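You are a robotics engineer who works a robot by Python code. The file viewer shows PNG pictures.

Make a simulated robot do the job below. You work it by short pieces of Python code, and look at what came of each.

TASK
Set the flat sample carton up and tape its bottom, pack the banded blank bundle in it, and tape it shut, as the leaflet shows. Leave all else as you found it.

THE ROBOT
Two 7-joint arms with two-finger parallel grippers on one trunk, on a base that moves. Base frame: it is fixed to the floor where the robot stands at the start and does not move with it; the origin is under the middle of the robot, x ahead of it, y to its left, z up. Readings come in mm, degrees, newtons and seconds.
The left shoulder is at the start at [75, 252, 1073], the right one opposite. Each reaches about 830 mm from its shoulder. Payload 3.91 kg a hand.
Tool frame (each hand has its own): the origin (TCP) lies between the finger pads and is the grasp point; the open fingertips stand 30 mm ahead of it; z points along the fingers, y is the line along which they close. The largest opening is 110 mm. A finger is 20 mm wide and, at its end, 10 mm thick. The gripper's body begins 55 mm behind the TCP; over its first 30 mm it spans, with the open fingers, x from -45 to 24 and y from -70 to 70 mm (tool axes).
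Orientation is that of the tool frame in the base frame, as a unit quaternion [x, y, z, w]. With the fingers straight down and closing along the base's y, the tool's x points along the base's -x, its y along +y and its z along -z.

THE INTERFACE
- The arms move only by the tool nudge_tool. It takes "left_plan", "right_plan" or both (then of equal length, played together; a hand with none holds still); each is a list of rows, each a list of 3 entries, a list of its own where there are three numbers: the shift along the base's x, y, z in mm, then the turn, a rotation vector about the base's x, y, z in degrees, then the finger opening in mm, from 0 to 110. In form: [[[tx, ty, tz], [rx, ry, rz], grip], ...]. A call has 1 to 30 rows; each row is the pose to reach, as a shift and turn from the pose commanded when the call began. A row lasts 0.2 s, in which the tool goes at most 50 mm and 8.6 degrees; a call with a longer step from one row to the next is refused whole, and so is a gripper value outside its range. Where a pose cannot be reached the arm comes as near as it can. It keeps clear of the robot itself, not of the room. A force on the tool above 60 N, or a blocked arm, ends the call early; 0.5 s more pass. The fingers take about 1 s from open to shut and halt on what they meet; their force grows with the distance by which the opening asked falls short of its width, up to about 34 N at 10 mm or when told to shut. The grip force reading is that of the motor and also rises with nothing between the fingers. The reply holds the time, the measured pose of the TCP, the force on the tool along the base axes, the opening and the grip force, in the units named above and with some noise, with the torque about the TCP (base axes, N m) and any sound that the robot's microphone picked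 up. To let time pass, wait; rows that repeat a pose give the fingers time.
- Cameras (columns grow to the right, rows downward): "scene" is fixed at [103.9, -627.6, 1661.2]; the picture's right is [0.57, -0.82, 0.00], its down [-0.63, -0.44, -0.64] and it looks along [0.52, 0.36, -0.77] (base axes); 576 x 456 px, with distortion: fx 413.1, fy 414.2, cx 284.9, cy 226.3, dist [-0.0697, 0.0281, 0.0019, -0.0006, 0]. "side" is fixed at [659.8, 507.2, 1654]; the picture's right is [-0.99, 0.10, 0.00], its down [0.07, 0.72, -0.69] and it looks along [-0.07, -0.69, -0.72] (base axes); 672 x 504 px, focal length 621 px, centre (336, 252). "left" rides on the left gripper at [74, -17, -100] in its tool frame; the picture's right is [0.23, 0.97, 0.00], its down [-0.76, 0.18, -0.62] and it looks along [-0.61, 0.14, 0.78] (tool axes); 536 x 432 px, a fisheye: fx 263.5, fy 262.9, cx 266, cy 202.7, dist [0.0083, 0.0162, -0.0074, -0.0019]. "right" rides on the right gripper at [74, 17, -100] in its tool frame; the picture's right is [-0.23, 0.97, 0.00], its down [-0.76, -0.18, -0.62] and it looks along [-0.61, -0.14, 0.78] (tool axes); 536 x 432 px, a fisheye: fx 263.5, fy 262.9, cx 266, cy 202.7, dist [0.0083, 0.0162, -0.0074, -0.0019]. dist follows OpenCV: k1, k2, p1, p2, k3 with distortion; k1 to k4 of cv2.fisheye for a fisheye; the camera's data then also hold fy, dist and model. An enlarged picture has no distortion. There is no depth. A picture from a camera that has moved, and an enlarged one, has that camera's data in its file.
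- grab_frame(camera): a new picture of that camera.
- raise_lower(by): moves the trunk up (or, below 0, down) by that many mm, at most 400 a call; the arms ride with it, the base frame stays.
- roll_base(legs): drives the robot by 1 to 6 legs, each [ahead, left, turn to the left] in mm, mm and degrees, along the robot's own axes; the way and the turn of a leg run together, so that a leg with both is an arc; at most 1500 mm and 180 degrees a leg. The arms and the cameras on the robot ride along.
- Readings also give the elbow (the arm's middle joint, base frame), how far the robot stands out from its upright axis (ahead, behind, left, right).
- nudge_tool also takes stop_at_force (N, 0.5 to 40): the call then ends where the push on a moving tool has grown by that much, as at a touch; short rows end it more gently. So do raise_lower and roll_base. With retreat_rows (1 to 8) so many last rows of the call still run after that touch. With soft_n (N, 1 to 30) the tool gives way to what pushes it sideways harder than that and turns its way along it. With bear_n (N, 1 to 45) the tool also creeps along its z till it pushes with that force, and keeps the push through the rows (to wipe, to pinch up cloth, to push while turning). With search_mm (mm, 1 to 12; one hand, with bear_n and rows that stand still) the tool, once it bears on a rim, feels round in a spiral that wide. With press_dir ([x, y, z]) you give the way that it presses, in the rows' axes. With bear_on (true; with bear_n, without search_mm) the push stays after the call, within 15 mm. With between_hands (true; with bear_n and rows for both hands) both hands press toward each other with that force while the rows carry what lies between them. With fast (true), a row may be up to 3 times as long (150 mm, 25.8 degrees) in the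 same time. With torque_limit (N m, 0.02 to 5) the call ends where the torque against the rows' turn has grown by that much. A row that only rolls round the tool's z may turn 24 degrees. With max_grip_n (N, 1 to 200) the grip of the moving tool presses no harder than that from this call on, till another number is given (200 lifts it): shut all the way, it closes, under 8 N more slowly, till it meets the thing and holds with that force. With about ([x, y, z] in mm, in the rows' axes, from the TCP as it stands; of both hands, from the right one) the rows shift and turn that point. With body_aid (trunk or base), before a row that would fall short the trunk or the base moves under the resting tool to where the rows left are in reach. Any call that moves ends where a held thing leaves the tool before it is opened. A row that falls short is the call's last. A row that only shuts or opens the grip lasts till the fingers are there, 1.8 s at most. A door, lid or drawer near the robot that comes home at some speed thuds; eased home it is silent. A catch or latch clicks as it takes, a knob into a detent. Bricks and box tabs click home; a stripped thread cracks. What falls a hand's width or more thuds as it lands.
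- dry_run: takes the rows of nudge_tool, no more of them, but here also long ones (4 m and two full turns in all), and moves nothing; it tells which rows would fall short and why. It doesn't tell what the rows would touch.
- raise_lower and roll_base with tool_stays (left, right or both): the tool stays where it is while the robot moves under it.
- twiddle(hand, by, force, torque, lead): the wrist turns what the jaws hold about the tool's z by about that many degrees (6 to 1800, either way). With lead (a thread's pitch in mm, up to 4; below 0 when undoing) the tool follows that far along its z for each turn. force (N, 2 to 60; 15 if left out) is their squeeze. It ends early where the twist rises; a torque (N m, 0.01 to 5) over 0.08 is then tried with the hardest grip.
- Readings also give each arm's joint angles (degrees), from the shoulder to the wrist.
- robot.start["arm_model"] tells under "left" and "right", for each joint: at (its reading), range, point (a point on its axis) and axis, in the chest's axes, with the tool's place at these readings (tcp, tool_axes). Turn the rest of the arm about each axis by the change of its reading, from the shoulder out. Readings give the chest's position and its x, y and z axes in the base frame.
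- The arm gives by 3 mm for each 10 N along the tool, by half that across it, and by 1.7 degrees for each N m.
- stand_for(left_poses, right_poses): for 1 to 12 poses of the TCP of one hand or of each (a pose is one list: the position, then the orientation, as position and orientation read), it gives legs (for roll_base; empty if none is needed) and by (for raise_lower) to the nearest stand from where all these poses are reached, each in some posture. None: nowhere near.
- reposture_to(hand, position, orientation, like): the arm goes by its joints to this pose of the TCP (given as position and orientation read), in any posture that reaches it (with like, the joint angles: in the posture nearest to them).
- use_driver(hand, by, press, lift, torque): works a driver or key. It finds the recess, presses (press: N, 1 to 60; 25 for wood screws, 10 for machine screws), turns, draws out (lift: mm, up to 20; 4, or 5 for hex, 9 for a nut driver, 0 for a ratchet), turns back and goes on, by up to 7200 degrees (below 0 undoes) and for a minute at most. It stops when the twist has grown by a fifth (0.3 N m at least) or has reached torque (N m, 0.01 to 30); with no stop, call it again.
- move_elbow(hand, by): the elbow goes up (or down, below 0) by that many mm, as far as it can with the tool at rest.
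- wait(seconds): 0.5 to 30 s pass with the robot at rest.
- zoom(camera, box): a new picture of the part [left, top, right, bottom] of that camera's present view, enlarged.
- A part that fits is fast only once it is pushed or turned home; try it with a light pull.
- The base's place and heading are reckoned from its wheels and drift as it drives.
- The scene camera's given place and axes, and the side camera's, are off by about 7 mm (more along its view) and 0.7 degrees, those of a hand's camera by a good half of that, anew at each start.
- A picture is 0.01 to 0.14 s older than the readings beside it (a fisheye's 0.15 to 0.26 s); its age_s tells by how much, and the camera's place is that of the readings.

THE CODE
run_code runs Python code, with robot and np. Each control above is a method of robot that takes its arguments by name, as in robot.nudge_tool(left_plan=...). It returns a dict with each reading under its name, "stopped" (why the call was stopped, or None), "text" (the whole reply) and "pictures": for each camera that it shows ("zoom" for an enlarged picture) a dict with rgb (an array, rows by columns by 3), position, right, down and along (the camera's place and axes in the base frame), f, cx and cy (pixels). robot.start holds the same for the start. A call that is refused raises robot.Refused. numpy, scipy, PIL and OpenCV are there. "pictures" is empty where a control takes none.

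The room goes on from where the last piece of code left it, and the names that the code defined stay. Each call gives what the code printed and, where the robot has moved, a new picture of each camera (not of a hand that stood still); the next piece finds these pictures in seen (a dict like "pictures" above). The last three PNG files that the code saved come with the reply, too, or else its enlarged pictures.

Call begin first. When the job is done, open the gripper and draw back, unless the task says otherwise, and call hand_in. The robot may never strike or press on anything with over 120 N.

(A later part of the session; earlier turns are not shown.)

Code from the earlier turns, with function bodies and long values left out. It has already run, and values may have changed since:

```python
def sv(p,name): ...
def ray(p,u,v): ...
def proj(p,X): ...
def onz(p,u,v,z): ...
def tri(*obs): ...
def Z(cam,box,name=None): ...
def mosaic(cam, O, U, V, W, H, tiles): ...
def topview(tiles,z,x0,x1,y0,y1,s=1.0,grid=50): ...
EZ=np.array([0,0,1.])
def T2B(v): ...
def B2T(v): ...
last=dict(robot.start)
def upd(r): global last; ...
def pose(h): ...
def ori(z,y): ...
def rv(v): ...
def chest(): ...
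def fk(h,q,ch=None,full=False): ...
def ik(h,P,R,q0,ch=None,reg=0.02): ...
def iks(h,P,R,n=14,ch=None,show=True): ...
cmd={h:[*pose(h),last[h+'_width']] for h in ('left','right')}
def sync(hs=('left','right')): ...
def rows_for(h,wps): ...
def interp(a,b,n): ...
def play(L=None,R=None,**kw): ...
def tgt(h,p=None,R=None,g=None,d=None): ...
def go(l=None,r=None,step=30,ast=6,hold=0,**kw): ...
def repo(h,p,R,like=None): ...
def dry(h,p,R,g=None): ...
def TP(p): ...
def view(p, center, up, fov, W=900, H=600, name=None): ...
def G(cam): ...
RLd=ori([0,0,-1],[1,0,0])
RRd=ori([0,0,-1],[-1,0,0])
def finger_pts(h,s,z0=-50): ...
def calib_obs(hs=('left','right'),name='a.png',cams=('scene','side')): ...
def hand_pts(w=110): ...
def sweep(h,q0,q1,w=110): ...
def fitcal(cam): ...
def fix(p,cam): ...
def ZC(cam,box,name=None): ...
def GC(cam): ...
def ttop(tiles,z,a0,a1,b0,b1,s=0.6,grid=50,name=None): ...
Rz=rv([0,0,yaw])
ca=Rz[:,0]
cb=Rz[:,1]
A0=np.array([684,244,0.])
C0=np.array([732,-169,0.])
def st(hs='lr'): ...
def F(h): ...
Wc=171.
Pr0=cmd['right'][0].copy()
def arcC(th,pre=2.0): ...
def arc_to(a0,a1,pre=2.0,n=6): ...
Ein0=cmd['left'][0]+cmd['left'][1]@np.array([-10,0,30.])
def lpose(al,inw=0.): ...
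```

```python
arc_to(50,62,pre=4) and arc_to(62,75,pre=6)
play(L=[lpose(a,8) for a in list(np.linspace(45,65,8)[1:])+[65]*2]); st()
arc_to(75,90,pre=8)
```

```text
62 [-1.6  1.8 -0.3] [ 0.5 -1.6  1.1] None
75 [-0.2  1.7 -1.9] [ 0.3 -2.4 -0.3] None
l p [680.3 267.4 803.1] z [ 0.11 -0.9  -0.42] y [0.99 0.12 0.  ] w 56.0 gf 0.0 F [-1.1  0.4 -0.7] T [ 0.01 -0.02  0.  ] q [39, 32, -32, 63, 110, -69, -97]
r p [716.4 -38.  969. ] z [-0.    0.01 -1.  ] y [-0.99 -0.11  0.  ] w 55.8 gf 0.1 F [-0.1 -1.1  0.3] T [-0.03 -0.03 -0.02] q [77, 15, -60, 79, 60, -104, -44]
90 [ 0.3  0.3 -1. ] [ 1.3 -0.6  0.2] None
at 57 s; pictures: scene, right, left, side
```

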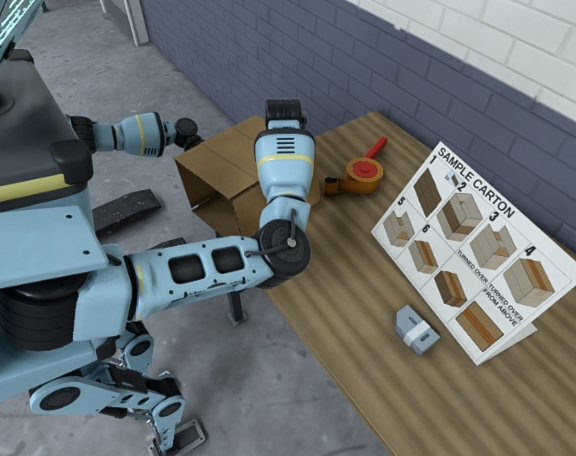

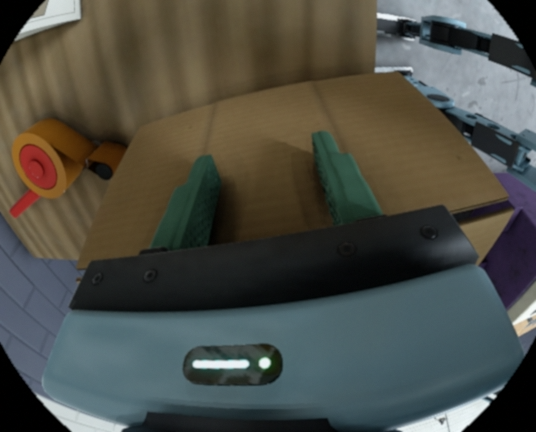

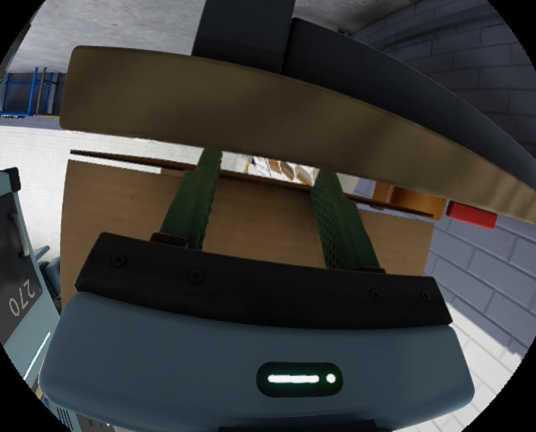

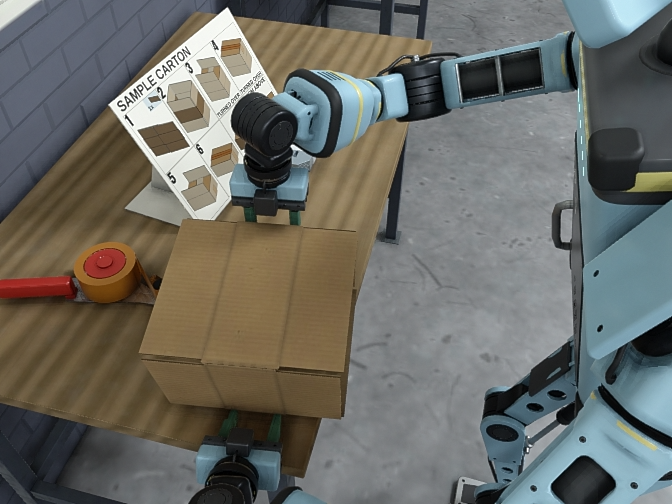

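```python
z1=ZC('scene',[160,100,340,260],'a.png'); z2=ZC('side',[110,200,400,430],'b.png')
```

```text
at 57 s; pictures: a.png, b.png
```

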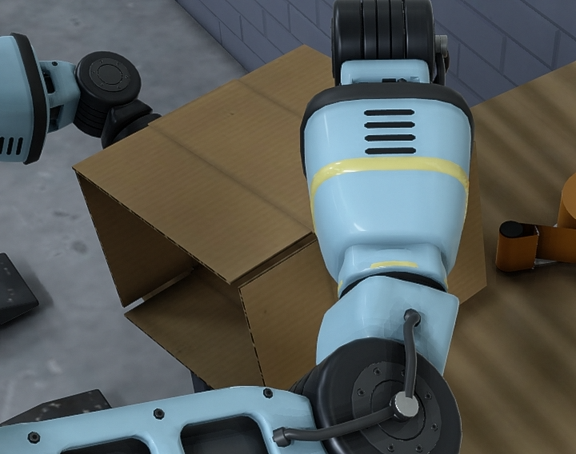

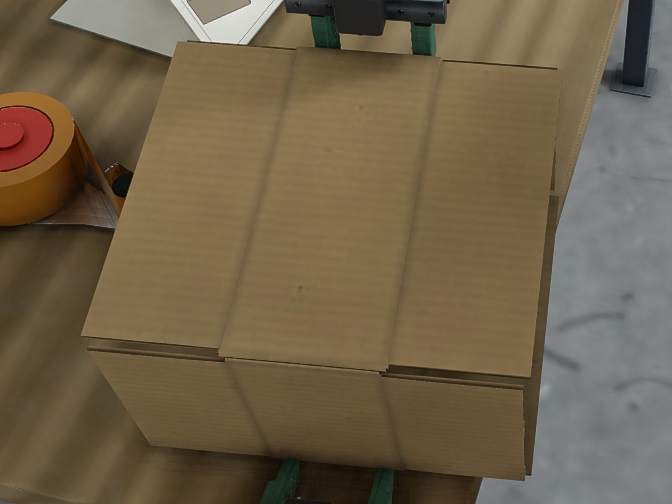

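```python
def tr(*o):
    X,e=tri(*o); return B2T(X).round(1),e
def oz(p,u,v,z): return B2T(onz(p,u,v,z)).round(1)
print('top flap front-left',tr((z1,73,167),(z2,531,376)))
print('top flap front-right',tr((z1,232,282),(z2,557,69)))
print('top flap far-left',tr((z1,304,44),(z2,82,336)))
print('left flap front-bottom',tr((z1,123,306),(z2,524,479)))
print('bottom flap front-left',tr((z1,125,315),(z2,531,473)))
print('wall front right',tr((z1,313,233),(z2,440,58)))
```

```text
top flap front-left (array([545.7, 248.2, 971.7]), [0.2, 0.2])
top flap front-right (array([575.8,  19.5, 999.8]), [0.9, 0.9])
top flap far-left (array([815.3, 280.5, 971.6]), [0.9, 0.9])
left flap front-bottom (array([552.2, 223.8, 804.8]), [0.4, 0.4])
bottom flap front-left (array([549. , 215.8, 800.5]), [0.2, 0.2])
wall front right (array([ 657.5,   27.5, 1000.1]), [0.5, 0.5])
at 57 s; pictures: none, as the robot has not moved
```

```python
go(r=dict(d=-cb*35+[0,0,-44]),step=5,hold=3); print(F('left'),F('right'))
go(l=dict(d=cb*20),step=3,hold=2); print(F('left'),F('right'))
go(r=dict(d=-cb*40),step=4,hold=2); st()
z1=ZC('scene',[160,100,340,260],'a.png'); z2=ZC('side',[110,200,400,430],'b.png')
```

```text
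[ 0.5  0.1 -0.1] [ 0.2 -1.1  0.1]
[-0.2  0.6 -2. ] [ 0.7 -0.7 -1.7]
l p [677.6 289.2 802.4] z [ 0.11 -0.9  -0.42] y [0.99 0.12 0.  ] w 56.0 gf 0.0 F [ 0.7 -0.1  0. ] T [0.01 0.   0.01] q [39, 34, -33, 62, 112, -70, -99]
r p [721.4 -66.6 930.7] z [-0.    0.01 -1.  ] y [-0.99 -0.12  0.  ] w 55.4 gf 0.2 F [ 1.   0.1 -0.1] T [-0.03  0.01  0.03] q [74, 19, -62, 78, 59, -99, -48]
at 64 s; pictures: scene, right, left, side, a.png, b.png
```

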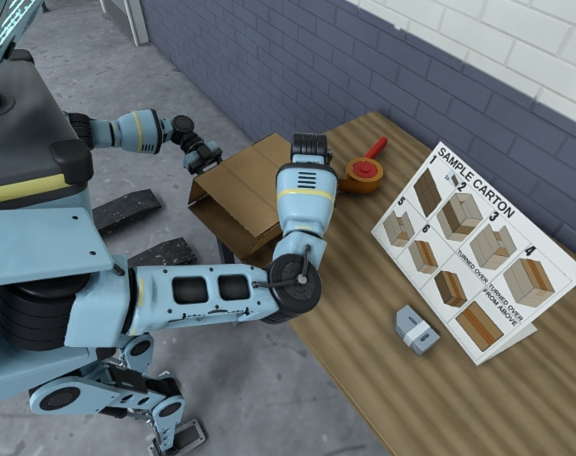

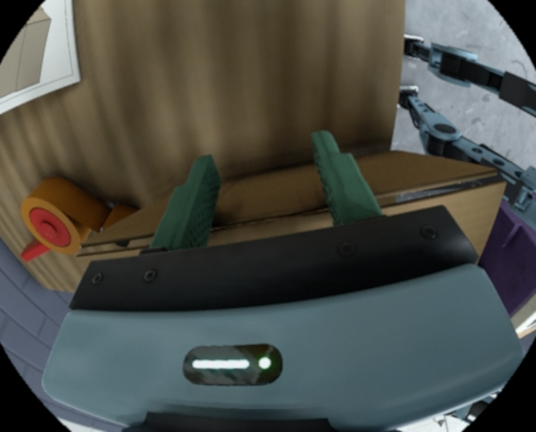

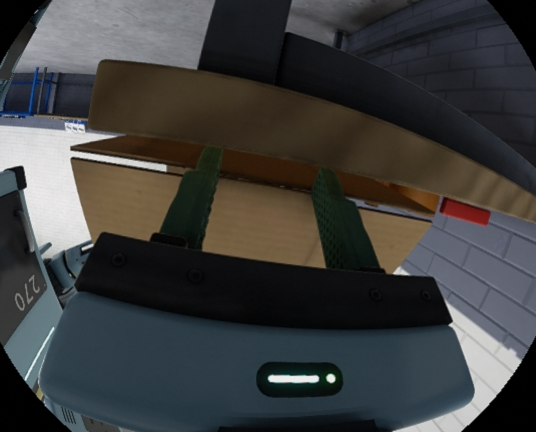

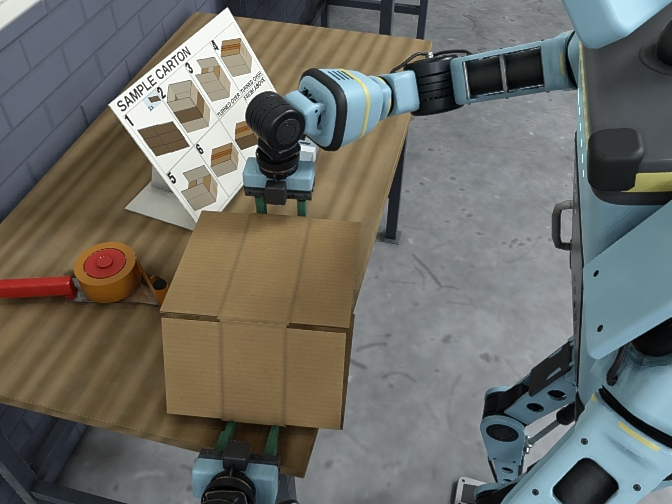

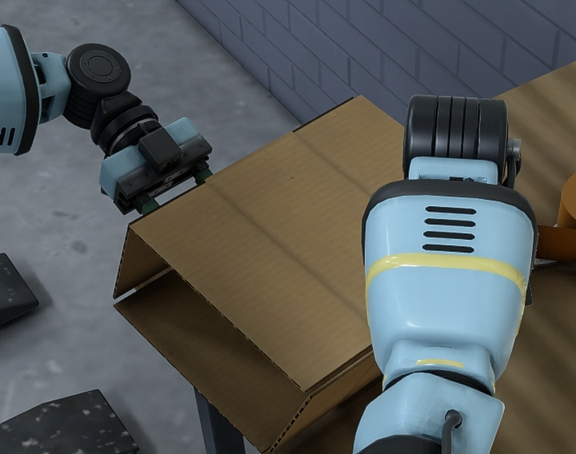

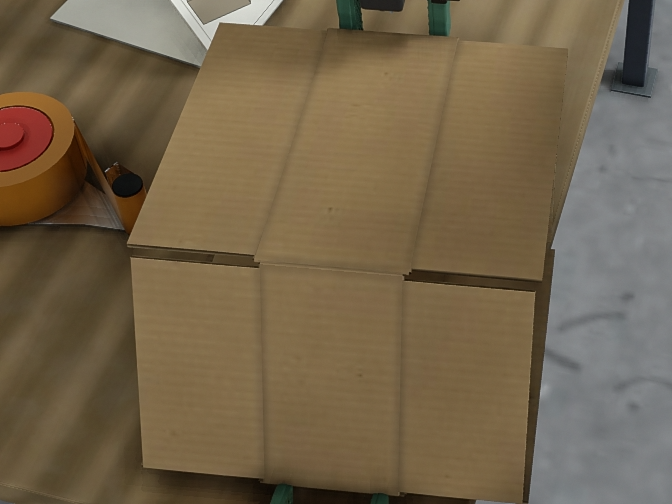

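```python
go(r=dict(d=-cb*30+[0,0,-45]),step=4,hold=2); 
go(r=dict(d=-cb*20+[0,0,-10]),step=4,hold=2); st()
z1=ZC('scene',[160,140,340,300],'a.png'); z2=ZC('side',[110,200,400,440],'b.png')
```

```text
l p [677.6 289.2 802.5] z [ 0.11 -0.9  -0.42] y [0.99 0.12 0.  ] w 56.0 gf 0.1 F [-1.  -0.2 -1.4] T [-0.01  0.03 -0.02] q [39, 34, -33, 62, 112, -70, -99]
r p [ 725.8 -116.1  874.7] z [-0.    0.01 -1.  ] y [-0.99 -0.12  0.  ] w 55.9 gf 0.0 F [ 0.6 -0.6  1. ] T [ 0.05  0.01 -0.03] q [70, 23, -62, 75, 57, -93, -54]
at 69 s; pictures: scene, right, side, a.png, b.png
```

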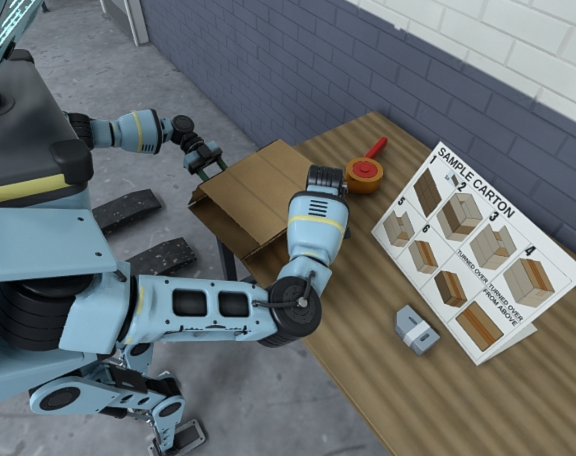

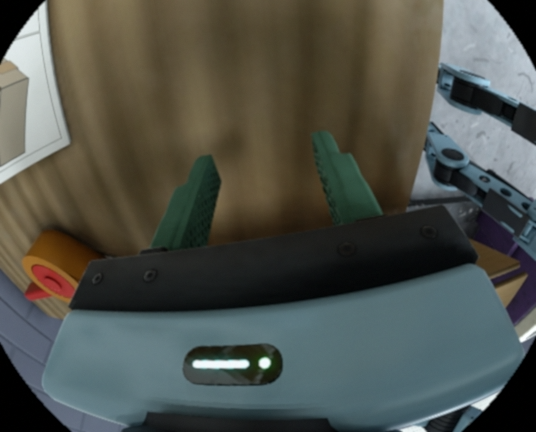

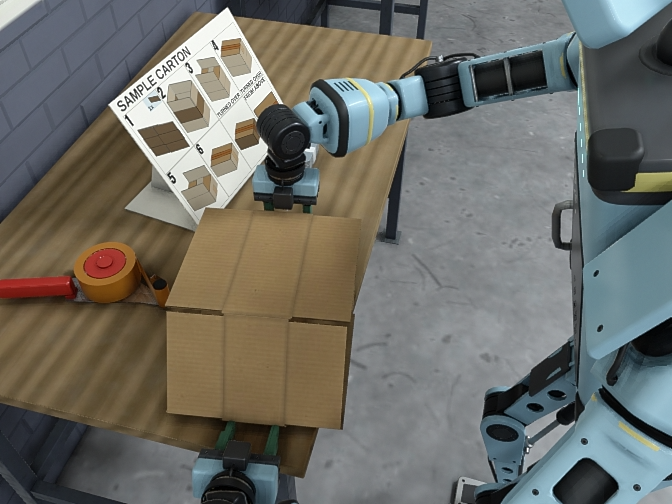

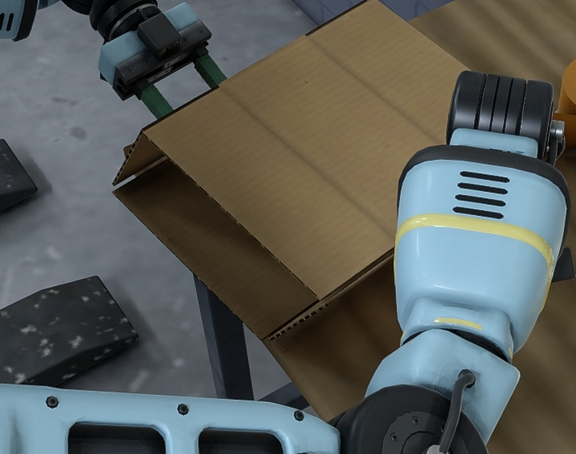

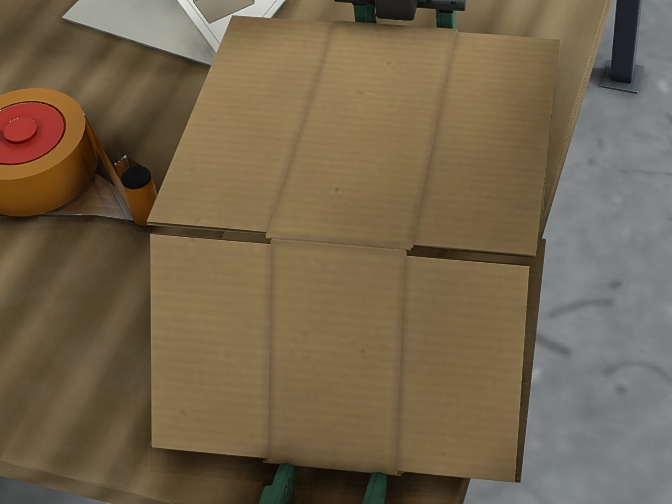

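```python
B_=tr((z1,142,129),(z2,535,254));C_=tr((z1,320,301),(z2,559,40));A_=tr((z1,112,190),(z2,522,480));D_=tr((z1,261,338),(z2,546,240))
print(A_,B_,C_,D_,sep='\n')
print(tr((z1,371,0),(z2,147,223)))
```

```text
(array([545.8, 236.4, 800.3]), [0.4, 0.4])
(array([557.9, 148.9, 948.8]), [0.0, 0.0])
(array([585.3, -84. , 929.8]), [0.4, 0.4])
(array([574. ,   6.6, 783.9]), [0.6, 0.6])
(array([826.4, 180. , 944.3]), [0.7, 0.7])
at 69 s; pictures: none, as the robot has not moved
```

```python
go(l=dict(d=cb*30),r=dict(d=-cb*40),step=3,hold=3); st()
z1=ZC('scene',[160,140,340,300],'a.png'); z2=ZC('side',[110,200,400,440],'b.png')
```

```text
l p [675.  317.9 804.2] z [ 0.11 -0.9  -0.42] y [0.99 0.12 0.  ] w 56.0 gf 0.0 F [-0.7 -0.8 -0.2] T [-0.02  0.02  0.01] q [39, 36, -31, 60, 113, -73, -101]
r p [ 731.5 -155.6  875. ] z [-0.    0.01 -1.  ] y [-0.99 -0.12  0.  ] w 55.9 gf 0.0 F [ 0.6  0.4 -0.2] T [ 0.02 -0.03  0.  ] q [70, 27, -61, 74, 58, -92, -58]
at 73 s; pictures: scene, right, left, side, a.png, b.png
```

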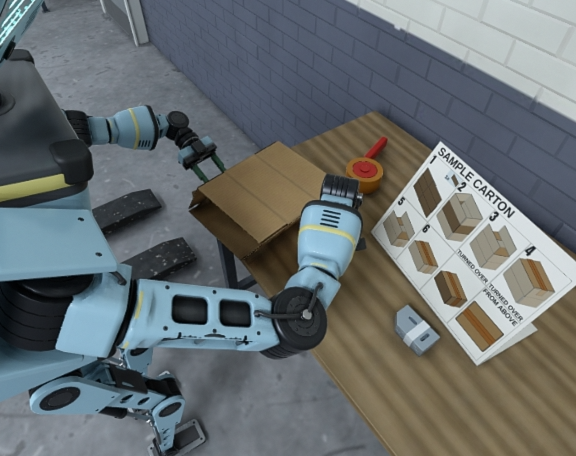

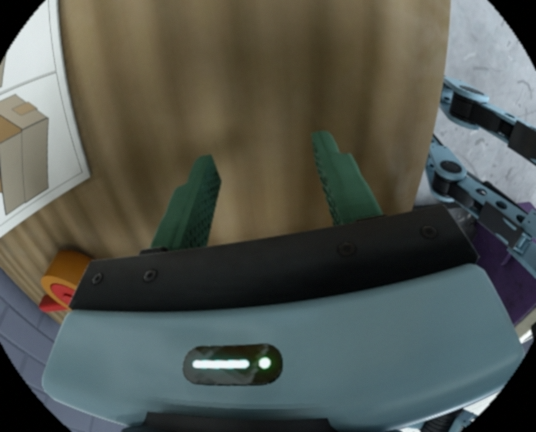

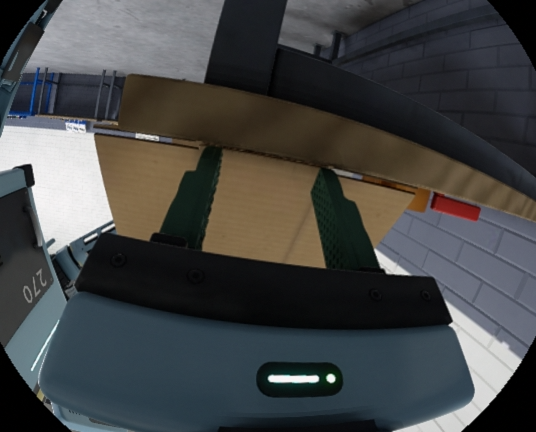

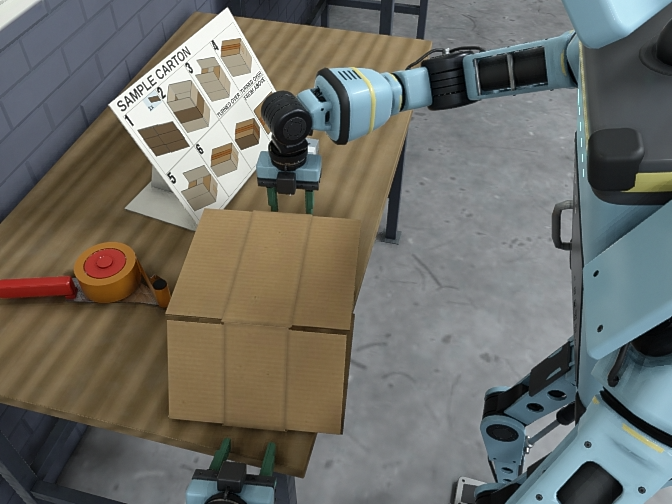

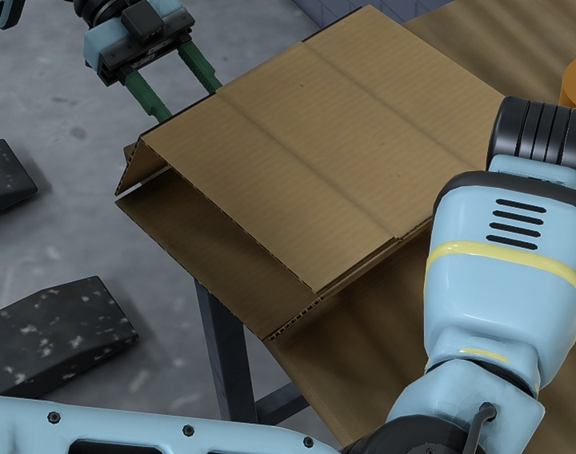

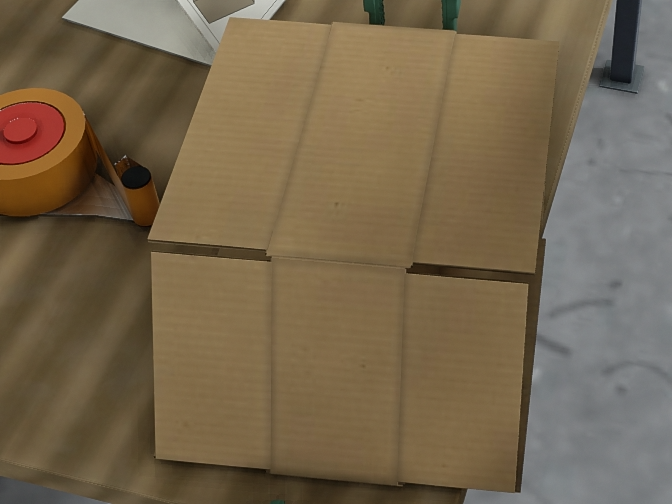

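```python
Am=np.array([681,255,0.]);Dm=Am-238*cb
def rpose(th,tilt=20,off=0):
    t=np.radians(th);a=np.radians(tilt)
    R=ori(-np.cos(a)*EZ+np.sin(a)*cb,-ca)
    n=-np.sin(t)*cb-np.cos(t)*EZ   # outward normal of DC
    E=Dm+EZ*783+157*(-np.cos(t)*cb+np.sin(t)*EZ)+n*2-cb*off
    return (E-R@np.array([-10,0,30.]),R,56)
P,R,_=rpose(62,20,25)
go(r=dict(p=P,R=R),step=10)
P,R,_=lpose(65,8); P=P+cb*12
go(l=dict(p=P,R=R),step=5,hold=1)
go(r=dict(p=rpose(62)[0]),step=5,hold=1)
for a0,a1 in ((62,80),(80,100)):
    play(R=[rpose(t) for t in list(np.linspace(a0,a1,9)[1:])+[a1]*3]); print(a1,F('left'),F('right'))
st()
z1=ZC('scene',[150,100,330,260],'a.png'); z2=ZC('side',[110,200,400,440],'b.png')
```

```text
80 [-0.5  1.2  0.2] [ 1.  -0.4  0.3]
100 [-0.6  0.6 -1.4] [ 0.2 -1.5  0. ]
l p [678.9 280.4 802.3] z [ 0.11 -0.9  -0.42] y [0.99 0.12 0.  ] w 56.0 gf 0.1 F [-0.6  0.6 -1.4] T [ 0.01 -0.02 -0.03] q [39, 34, -32, 63, 111, -69, -98]
r p [709.1  24.  962. ] z [-0.04  0.34 -0.94] y [-0.99 -0.12 -0.  ] w 55.9 gf 0.1 F [ 0.2 -1.5  0. ] T [-0.02  0.03  0.02] q [72, 14, -56, 79, 68, -92, -45]
at 83 s; pictures: scene, right, left, side, a.png, b.png
```

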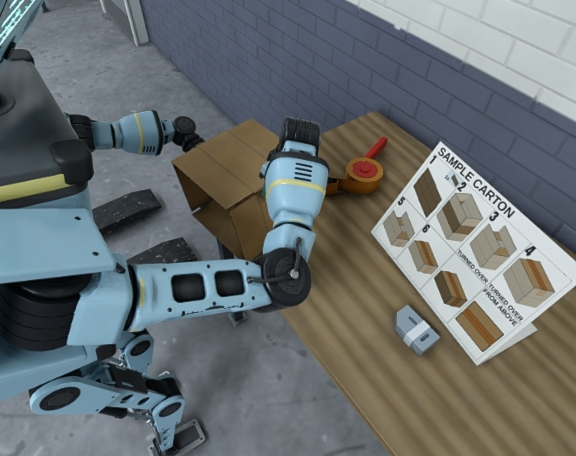

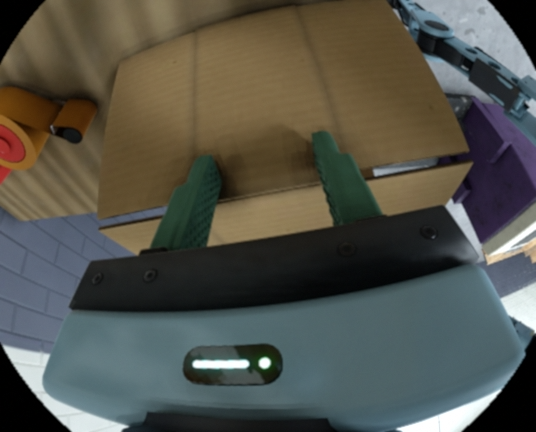

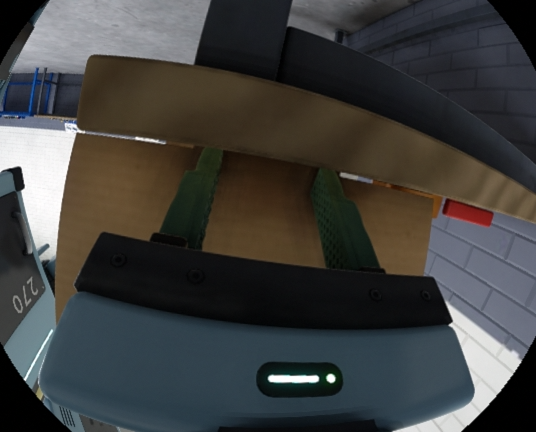

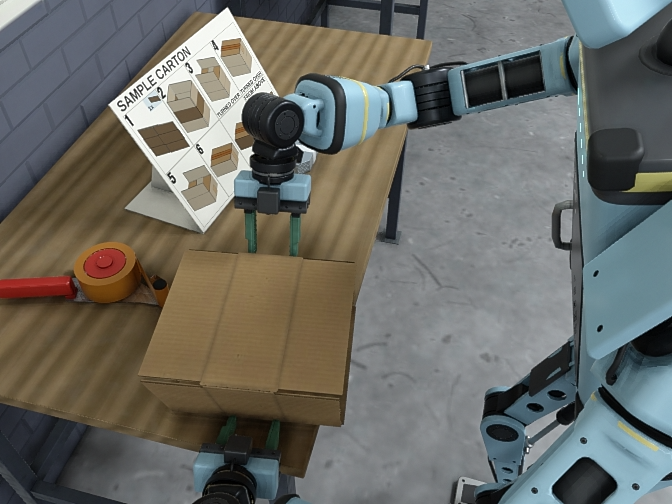

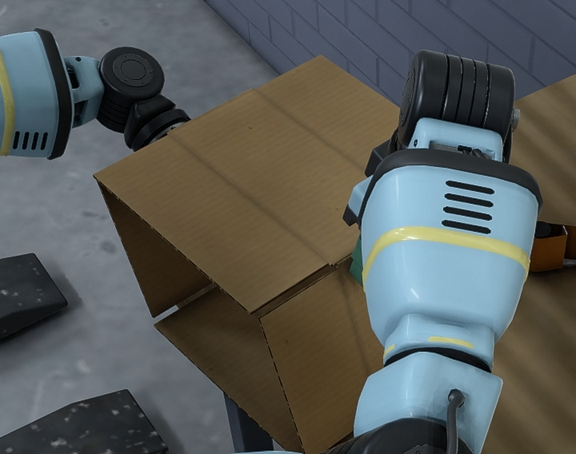

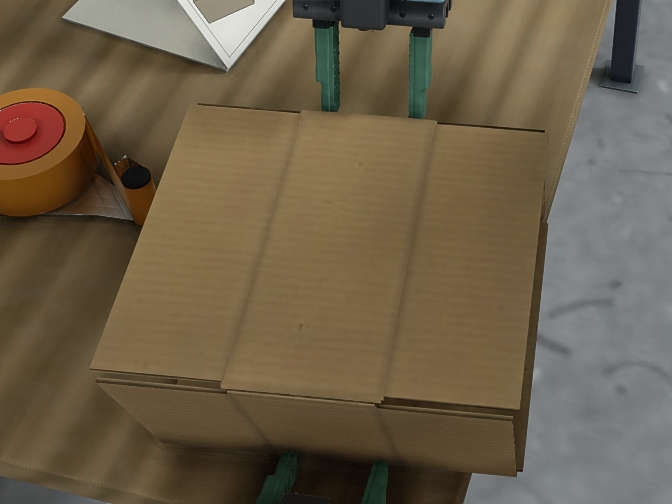

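```python
play(R=[rpose(t) for t in list(np.linspace(100,118,9)[1:])+[118]*6]); print(F('left'),F('right'))
z1o=ZC('scene',[140,100,320,260],'a.png'); z2o=ZC('side',[110,200,400,440],'b.png')
```

```text
[ 0.8  1.3 -1. ] [-1.  -1.6  1. ]
at 86 s; pictures: scene, right, side, a.png, b.png
```

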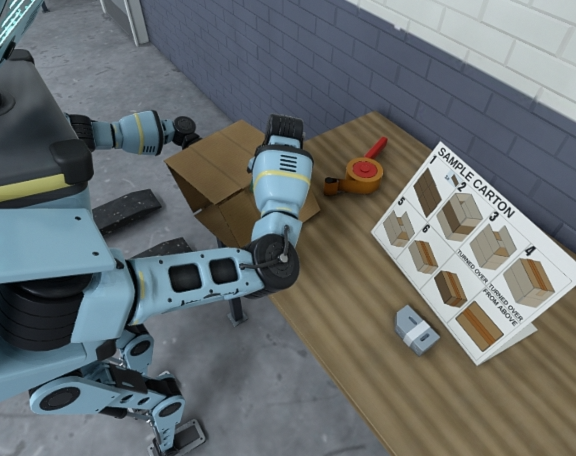

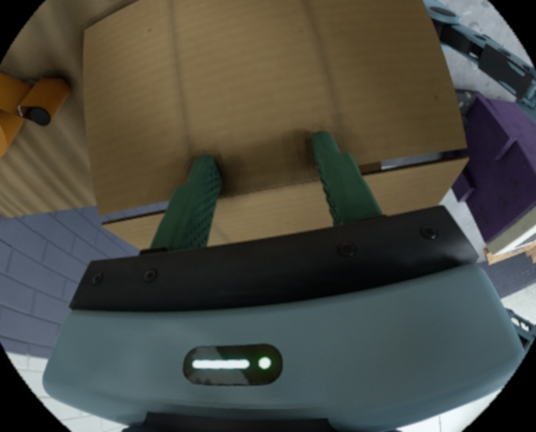

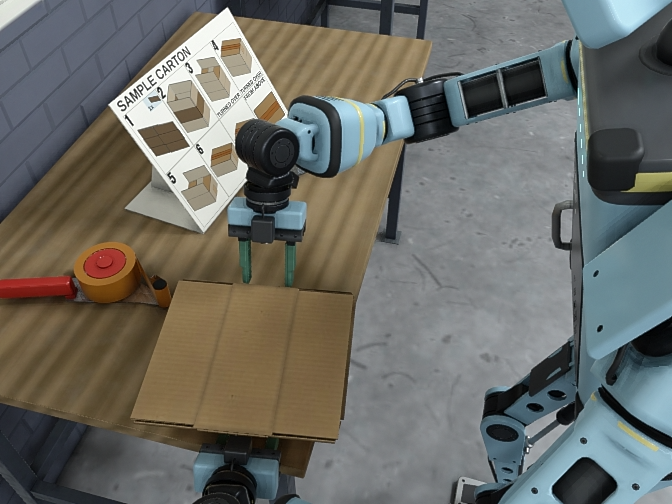

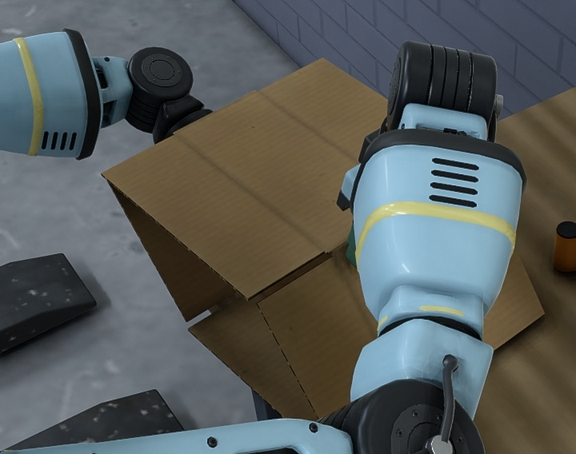

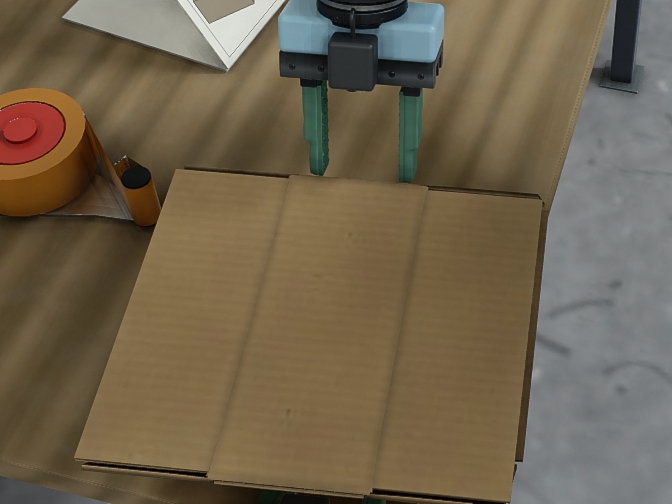

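```python
print(tr((z1o,101,175),(z2o,511,501)),tr((z1o,248,299),(z2o,541,200)),tr((z1o,187,329),(z2o,523,460)))
play(R=[rpose(t) for t in list(np.linspace(118,72,16)[1:])+[72]*3]); print(F('left'),F('right'))
go(l=dict(d=cb*20),step=5,hold=3)
z1=ZC('scene',[150,100,330,260],'a.png'); z2=ZC('side',[110,200,400,440],'b.png')
```

```text
(array([537.2, 314.7, 920.2]), [0.6, 0.6]) (array([565.8,  84.7, 928.9]), [0.4, 0.4]) (array([549.1, 211.8, 783.5]), [0.6, 0.6])
[ 0.3 -0.2  0.2] [-0.4 -0.3 -0.2]
at 91 s; pictures: scene, right, left, side, a.png, b.png
```

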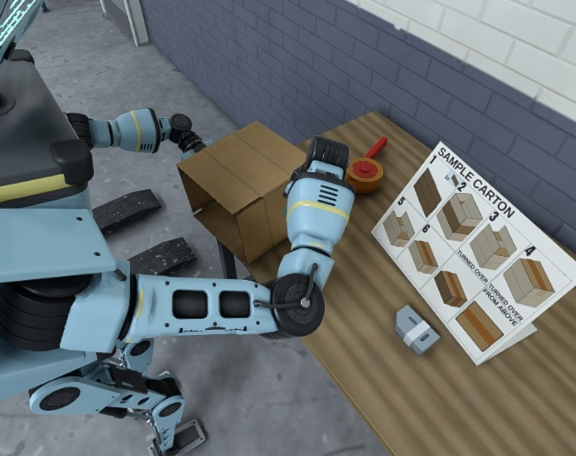

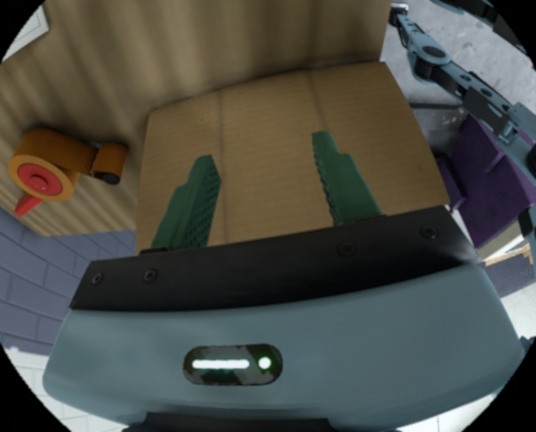

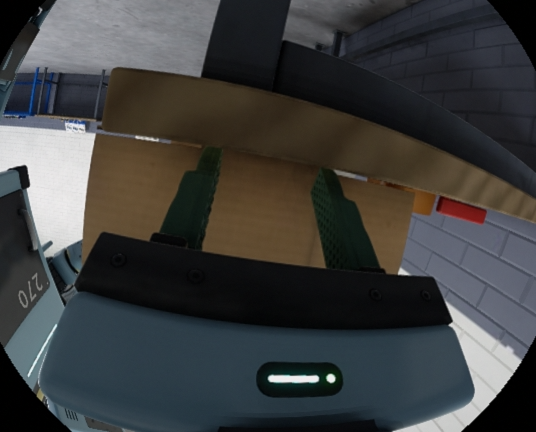

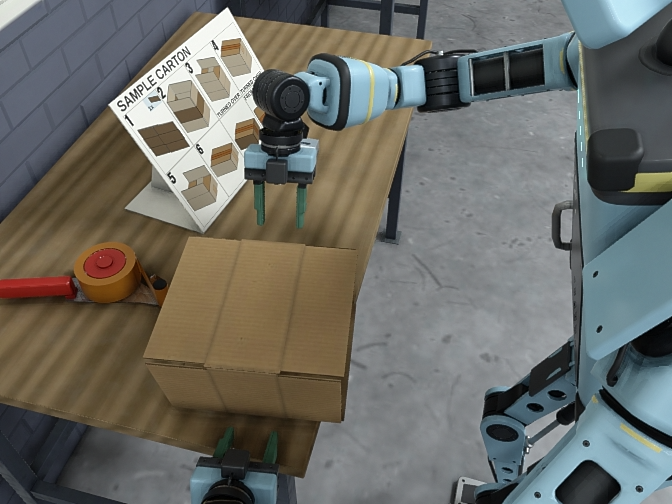

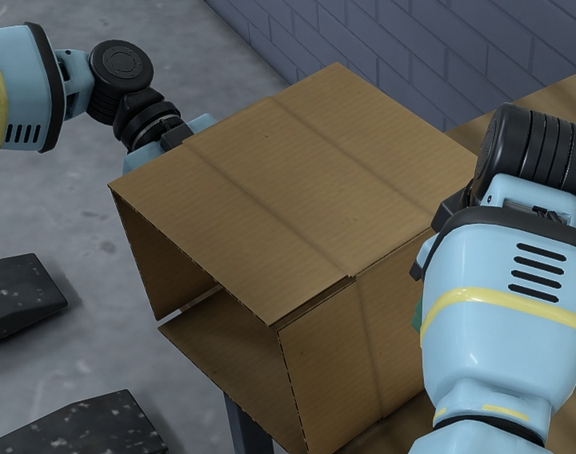

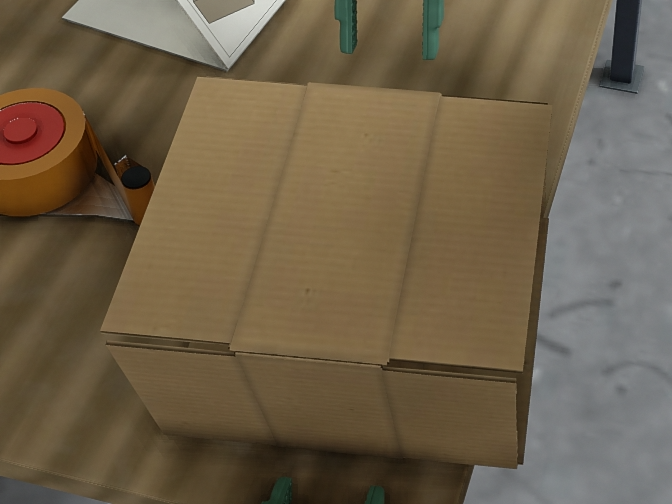

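```python
B_=tr((z1,107,185),(z2,523,370));C_=tr((z1,271,325),(z2,550,105));A_=tr((z1,157,328),(z2,523,463));Bf=tr((z1,337,62),(z2,101,330))
print(A_,B_,C_,Bf,sep='\n')
v=B_[0]-A_[0];u=C_[0]-B_[0];print(np.degrees(np.arccos(v@u/np.linalg.norm(v)/np.linalg.norm(u))),np.linalg.norm(v),np.linalg.norm(u),np.linalg.norm(Bf[0]-B_[0]))
```

```text
(array([548.7, 214. , 783.1]), [0.4, 0.4])
(array([545.6, 244. , 954.2]), [0.5, 0.5])
(array([575.1,  13. , 954.1]), [0.5, 0.5])
(array([816. , 274.7, 953.9]), [0.6, 0.6])
100.01849823447209 173.7377909379534 232.87606145759165 272.1373550249947
at 91 s; pictures: none, as the robot has not moved
```

```python
go(r=dict(d=-cb*60+[0,0,20]),l=dict(d=cb*50+[0,0,40]))
go(r=dict(p=[640,-220,960]))
gs=ZC('scene',[310,130,400,205],'a.png')
gd=ZC('side',[0,215,185,330],'b.png')
ttop([gd],828,880,1260,-60,200,s=0.3,grid=20,name='c.png');
```

```text
at 94 s; pictures: scene, right, left, side, a.png, b.png, c.png
```

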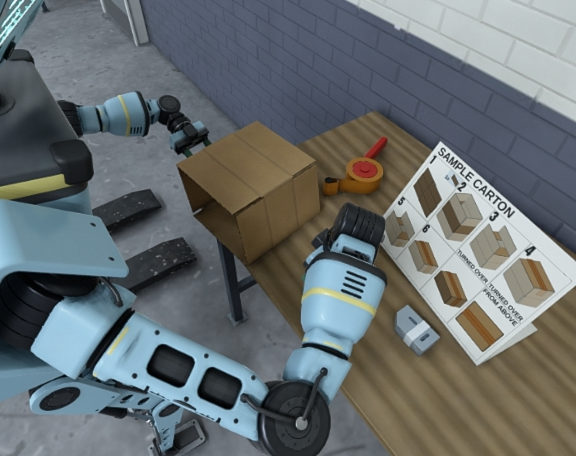

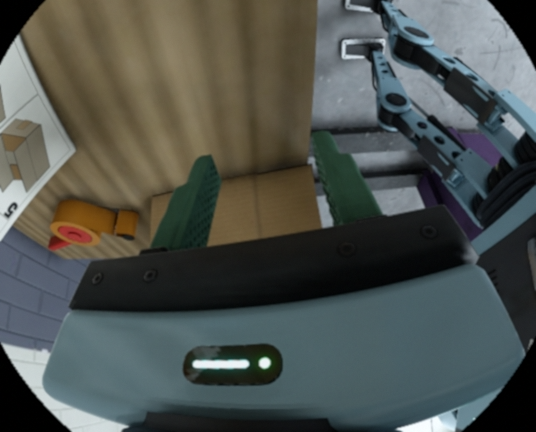

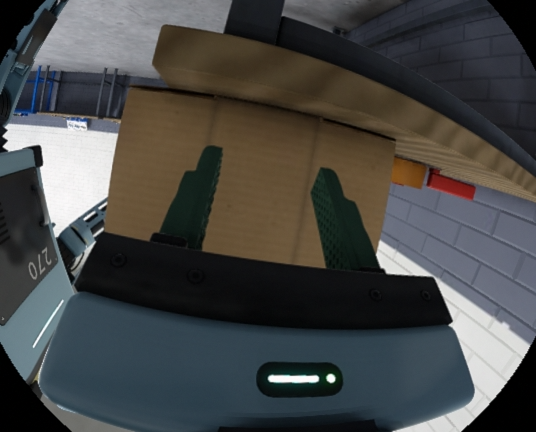

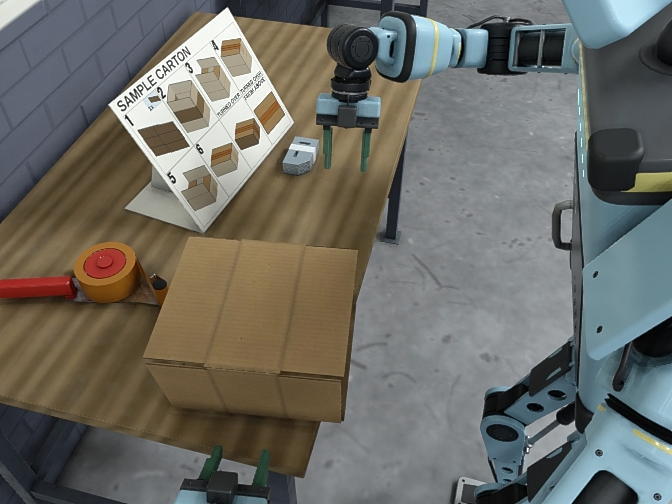

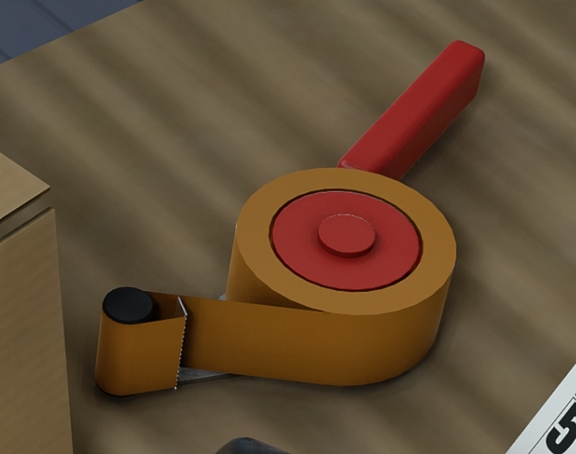

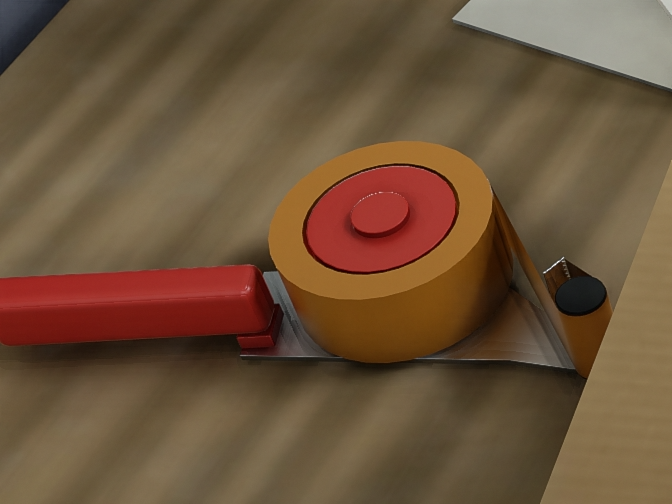

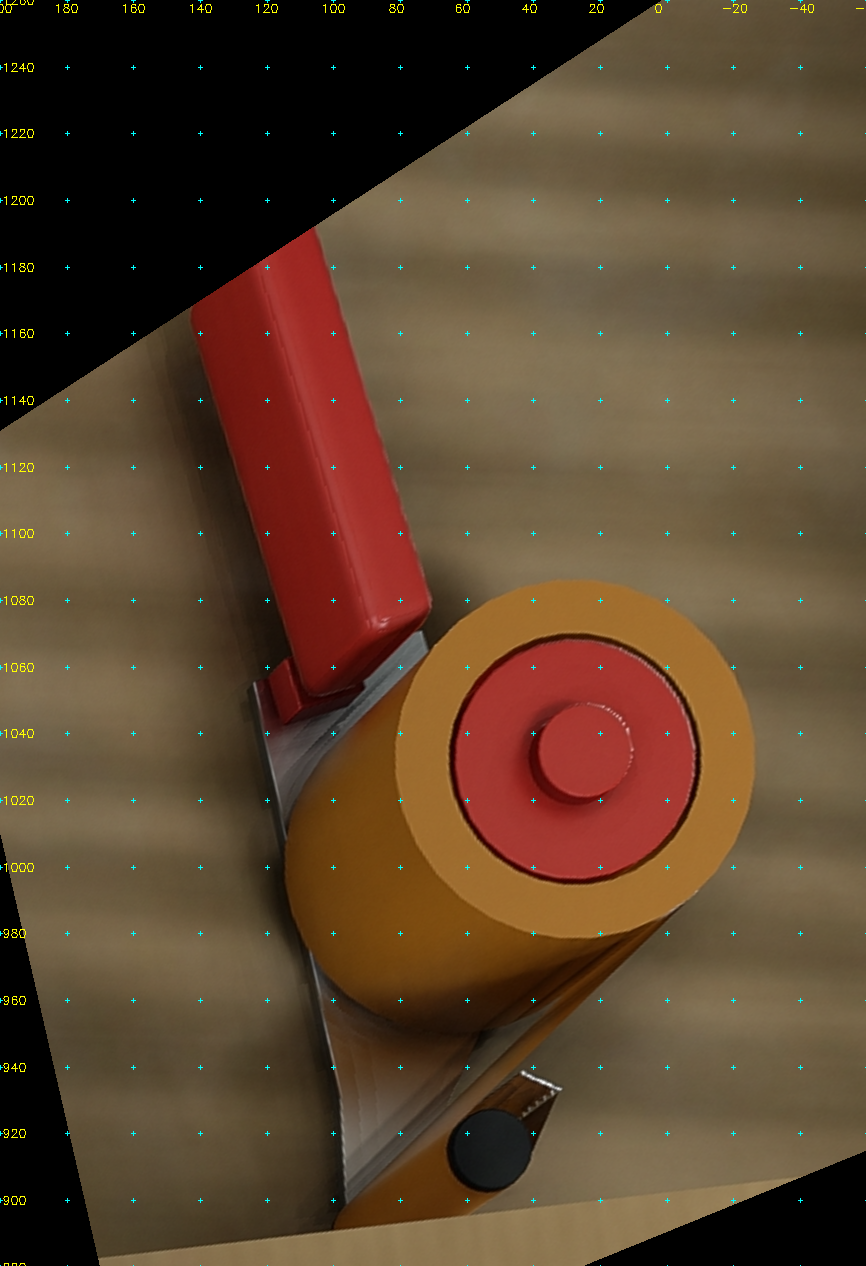

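```python
print('roller top',tr((gs,128,304),(gd,581,295)))
print('hub top',tr((gs,347,232),(gd,380,212)))
print('roll top centre',tr((gs,346,239),(gd,382,217)))
print('blade tip top',tr((gs,186,316),(gd,563,259)))
print('blade root top',tr((gs,179,296),(gd,544,274)))
print('handle root top left',tr((gs,341,163),(gd,259,291)))
for zz in (820,826): print(zz,'handle end',oz(gs,459,41,zz),oz(gs,484,50,zz),'root',oz(gd,250,266,zz),oz(gd,259,291,zz),oz(gd,0,280,zz),oz(gd,0,305,zz))
print('plate',oz(gd,241,356,783),oz(gd,510,360,783),oz(gd,574,370,783),oz(gd,265,272,783))
for zz in (795,800): print('handle low',oz(gd,250,333,zz),oz(gd,10,343,zz))
ttop([gs],835,880,1260,-60,200,s=0.3,grid=20,name='a.png');
ttop([gd],835,880,1260,-60,200,s=0.3,grid=20,name='b.png');
```

```text
roller top (array([912.7,  57.5, 835. ]), [1.5, 1.5])
hub top (array([1030.6,   30.8,  837.5]), [2.1, 2.1])
roll top centre (array([1030.7,   30.4,  833.3]), [1.9, 1.9])
blade tip top (array([931.6,  36.4, 833. ]), [1.4, 1.4])
blade root top (array([936.6,  48. , 833.9]), [1.9, 1.9])
handle root top left (array([1074.6,   80.2,  823.4]), [3.7, 3.7])
820 handle end [1204.5  119.8  820. ] [1209.9  106.3  820. ] root [1085.1   65.9  820. ] [1072.6   79.8  820. ] [1198.9  101.7  820. ] [1189.6  116.1  820. ]
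826 handle end [1198.  115.  826.] [1203.5  101.6  826. ] root [1080.6   70.4  826. ] [1068.2   84.1  826. ] [1193.7  105.9  826. ] [1184.4  120.2  826. ]
plate [1086.6   93.8  783. ] [956.   66.2 783. ] [922.5  65.  783. ] [1103.    40.5  783. ]
handle low [1081.2   87.6  795. ] [1192.2  119.9  795. ]
handle low [1077.6   91.1  800. ] [1188.   123.1  800. ]
at 94 s; pictures: a.png, b.png
```

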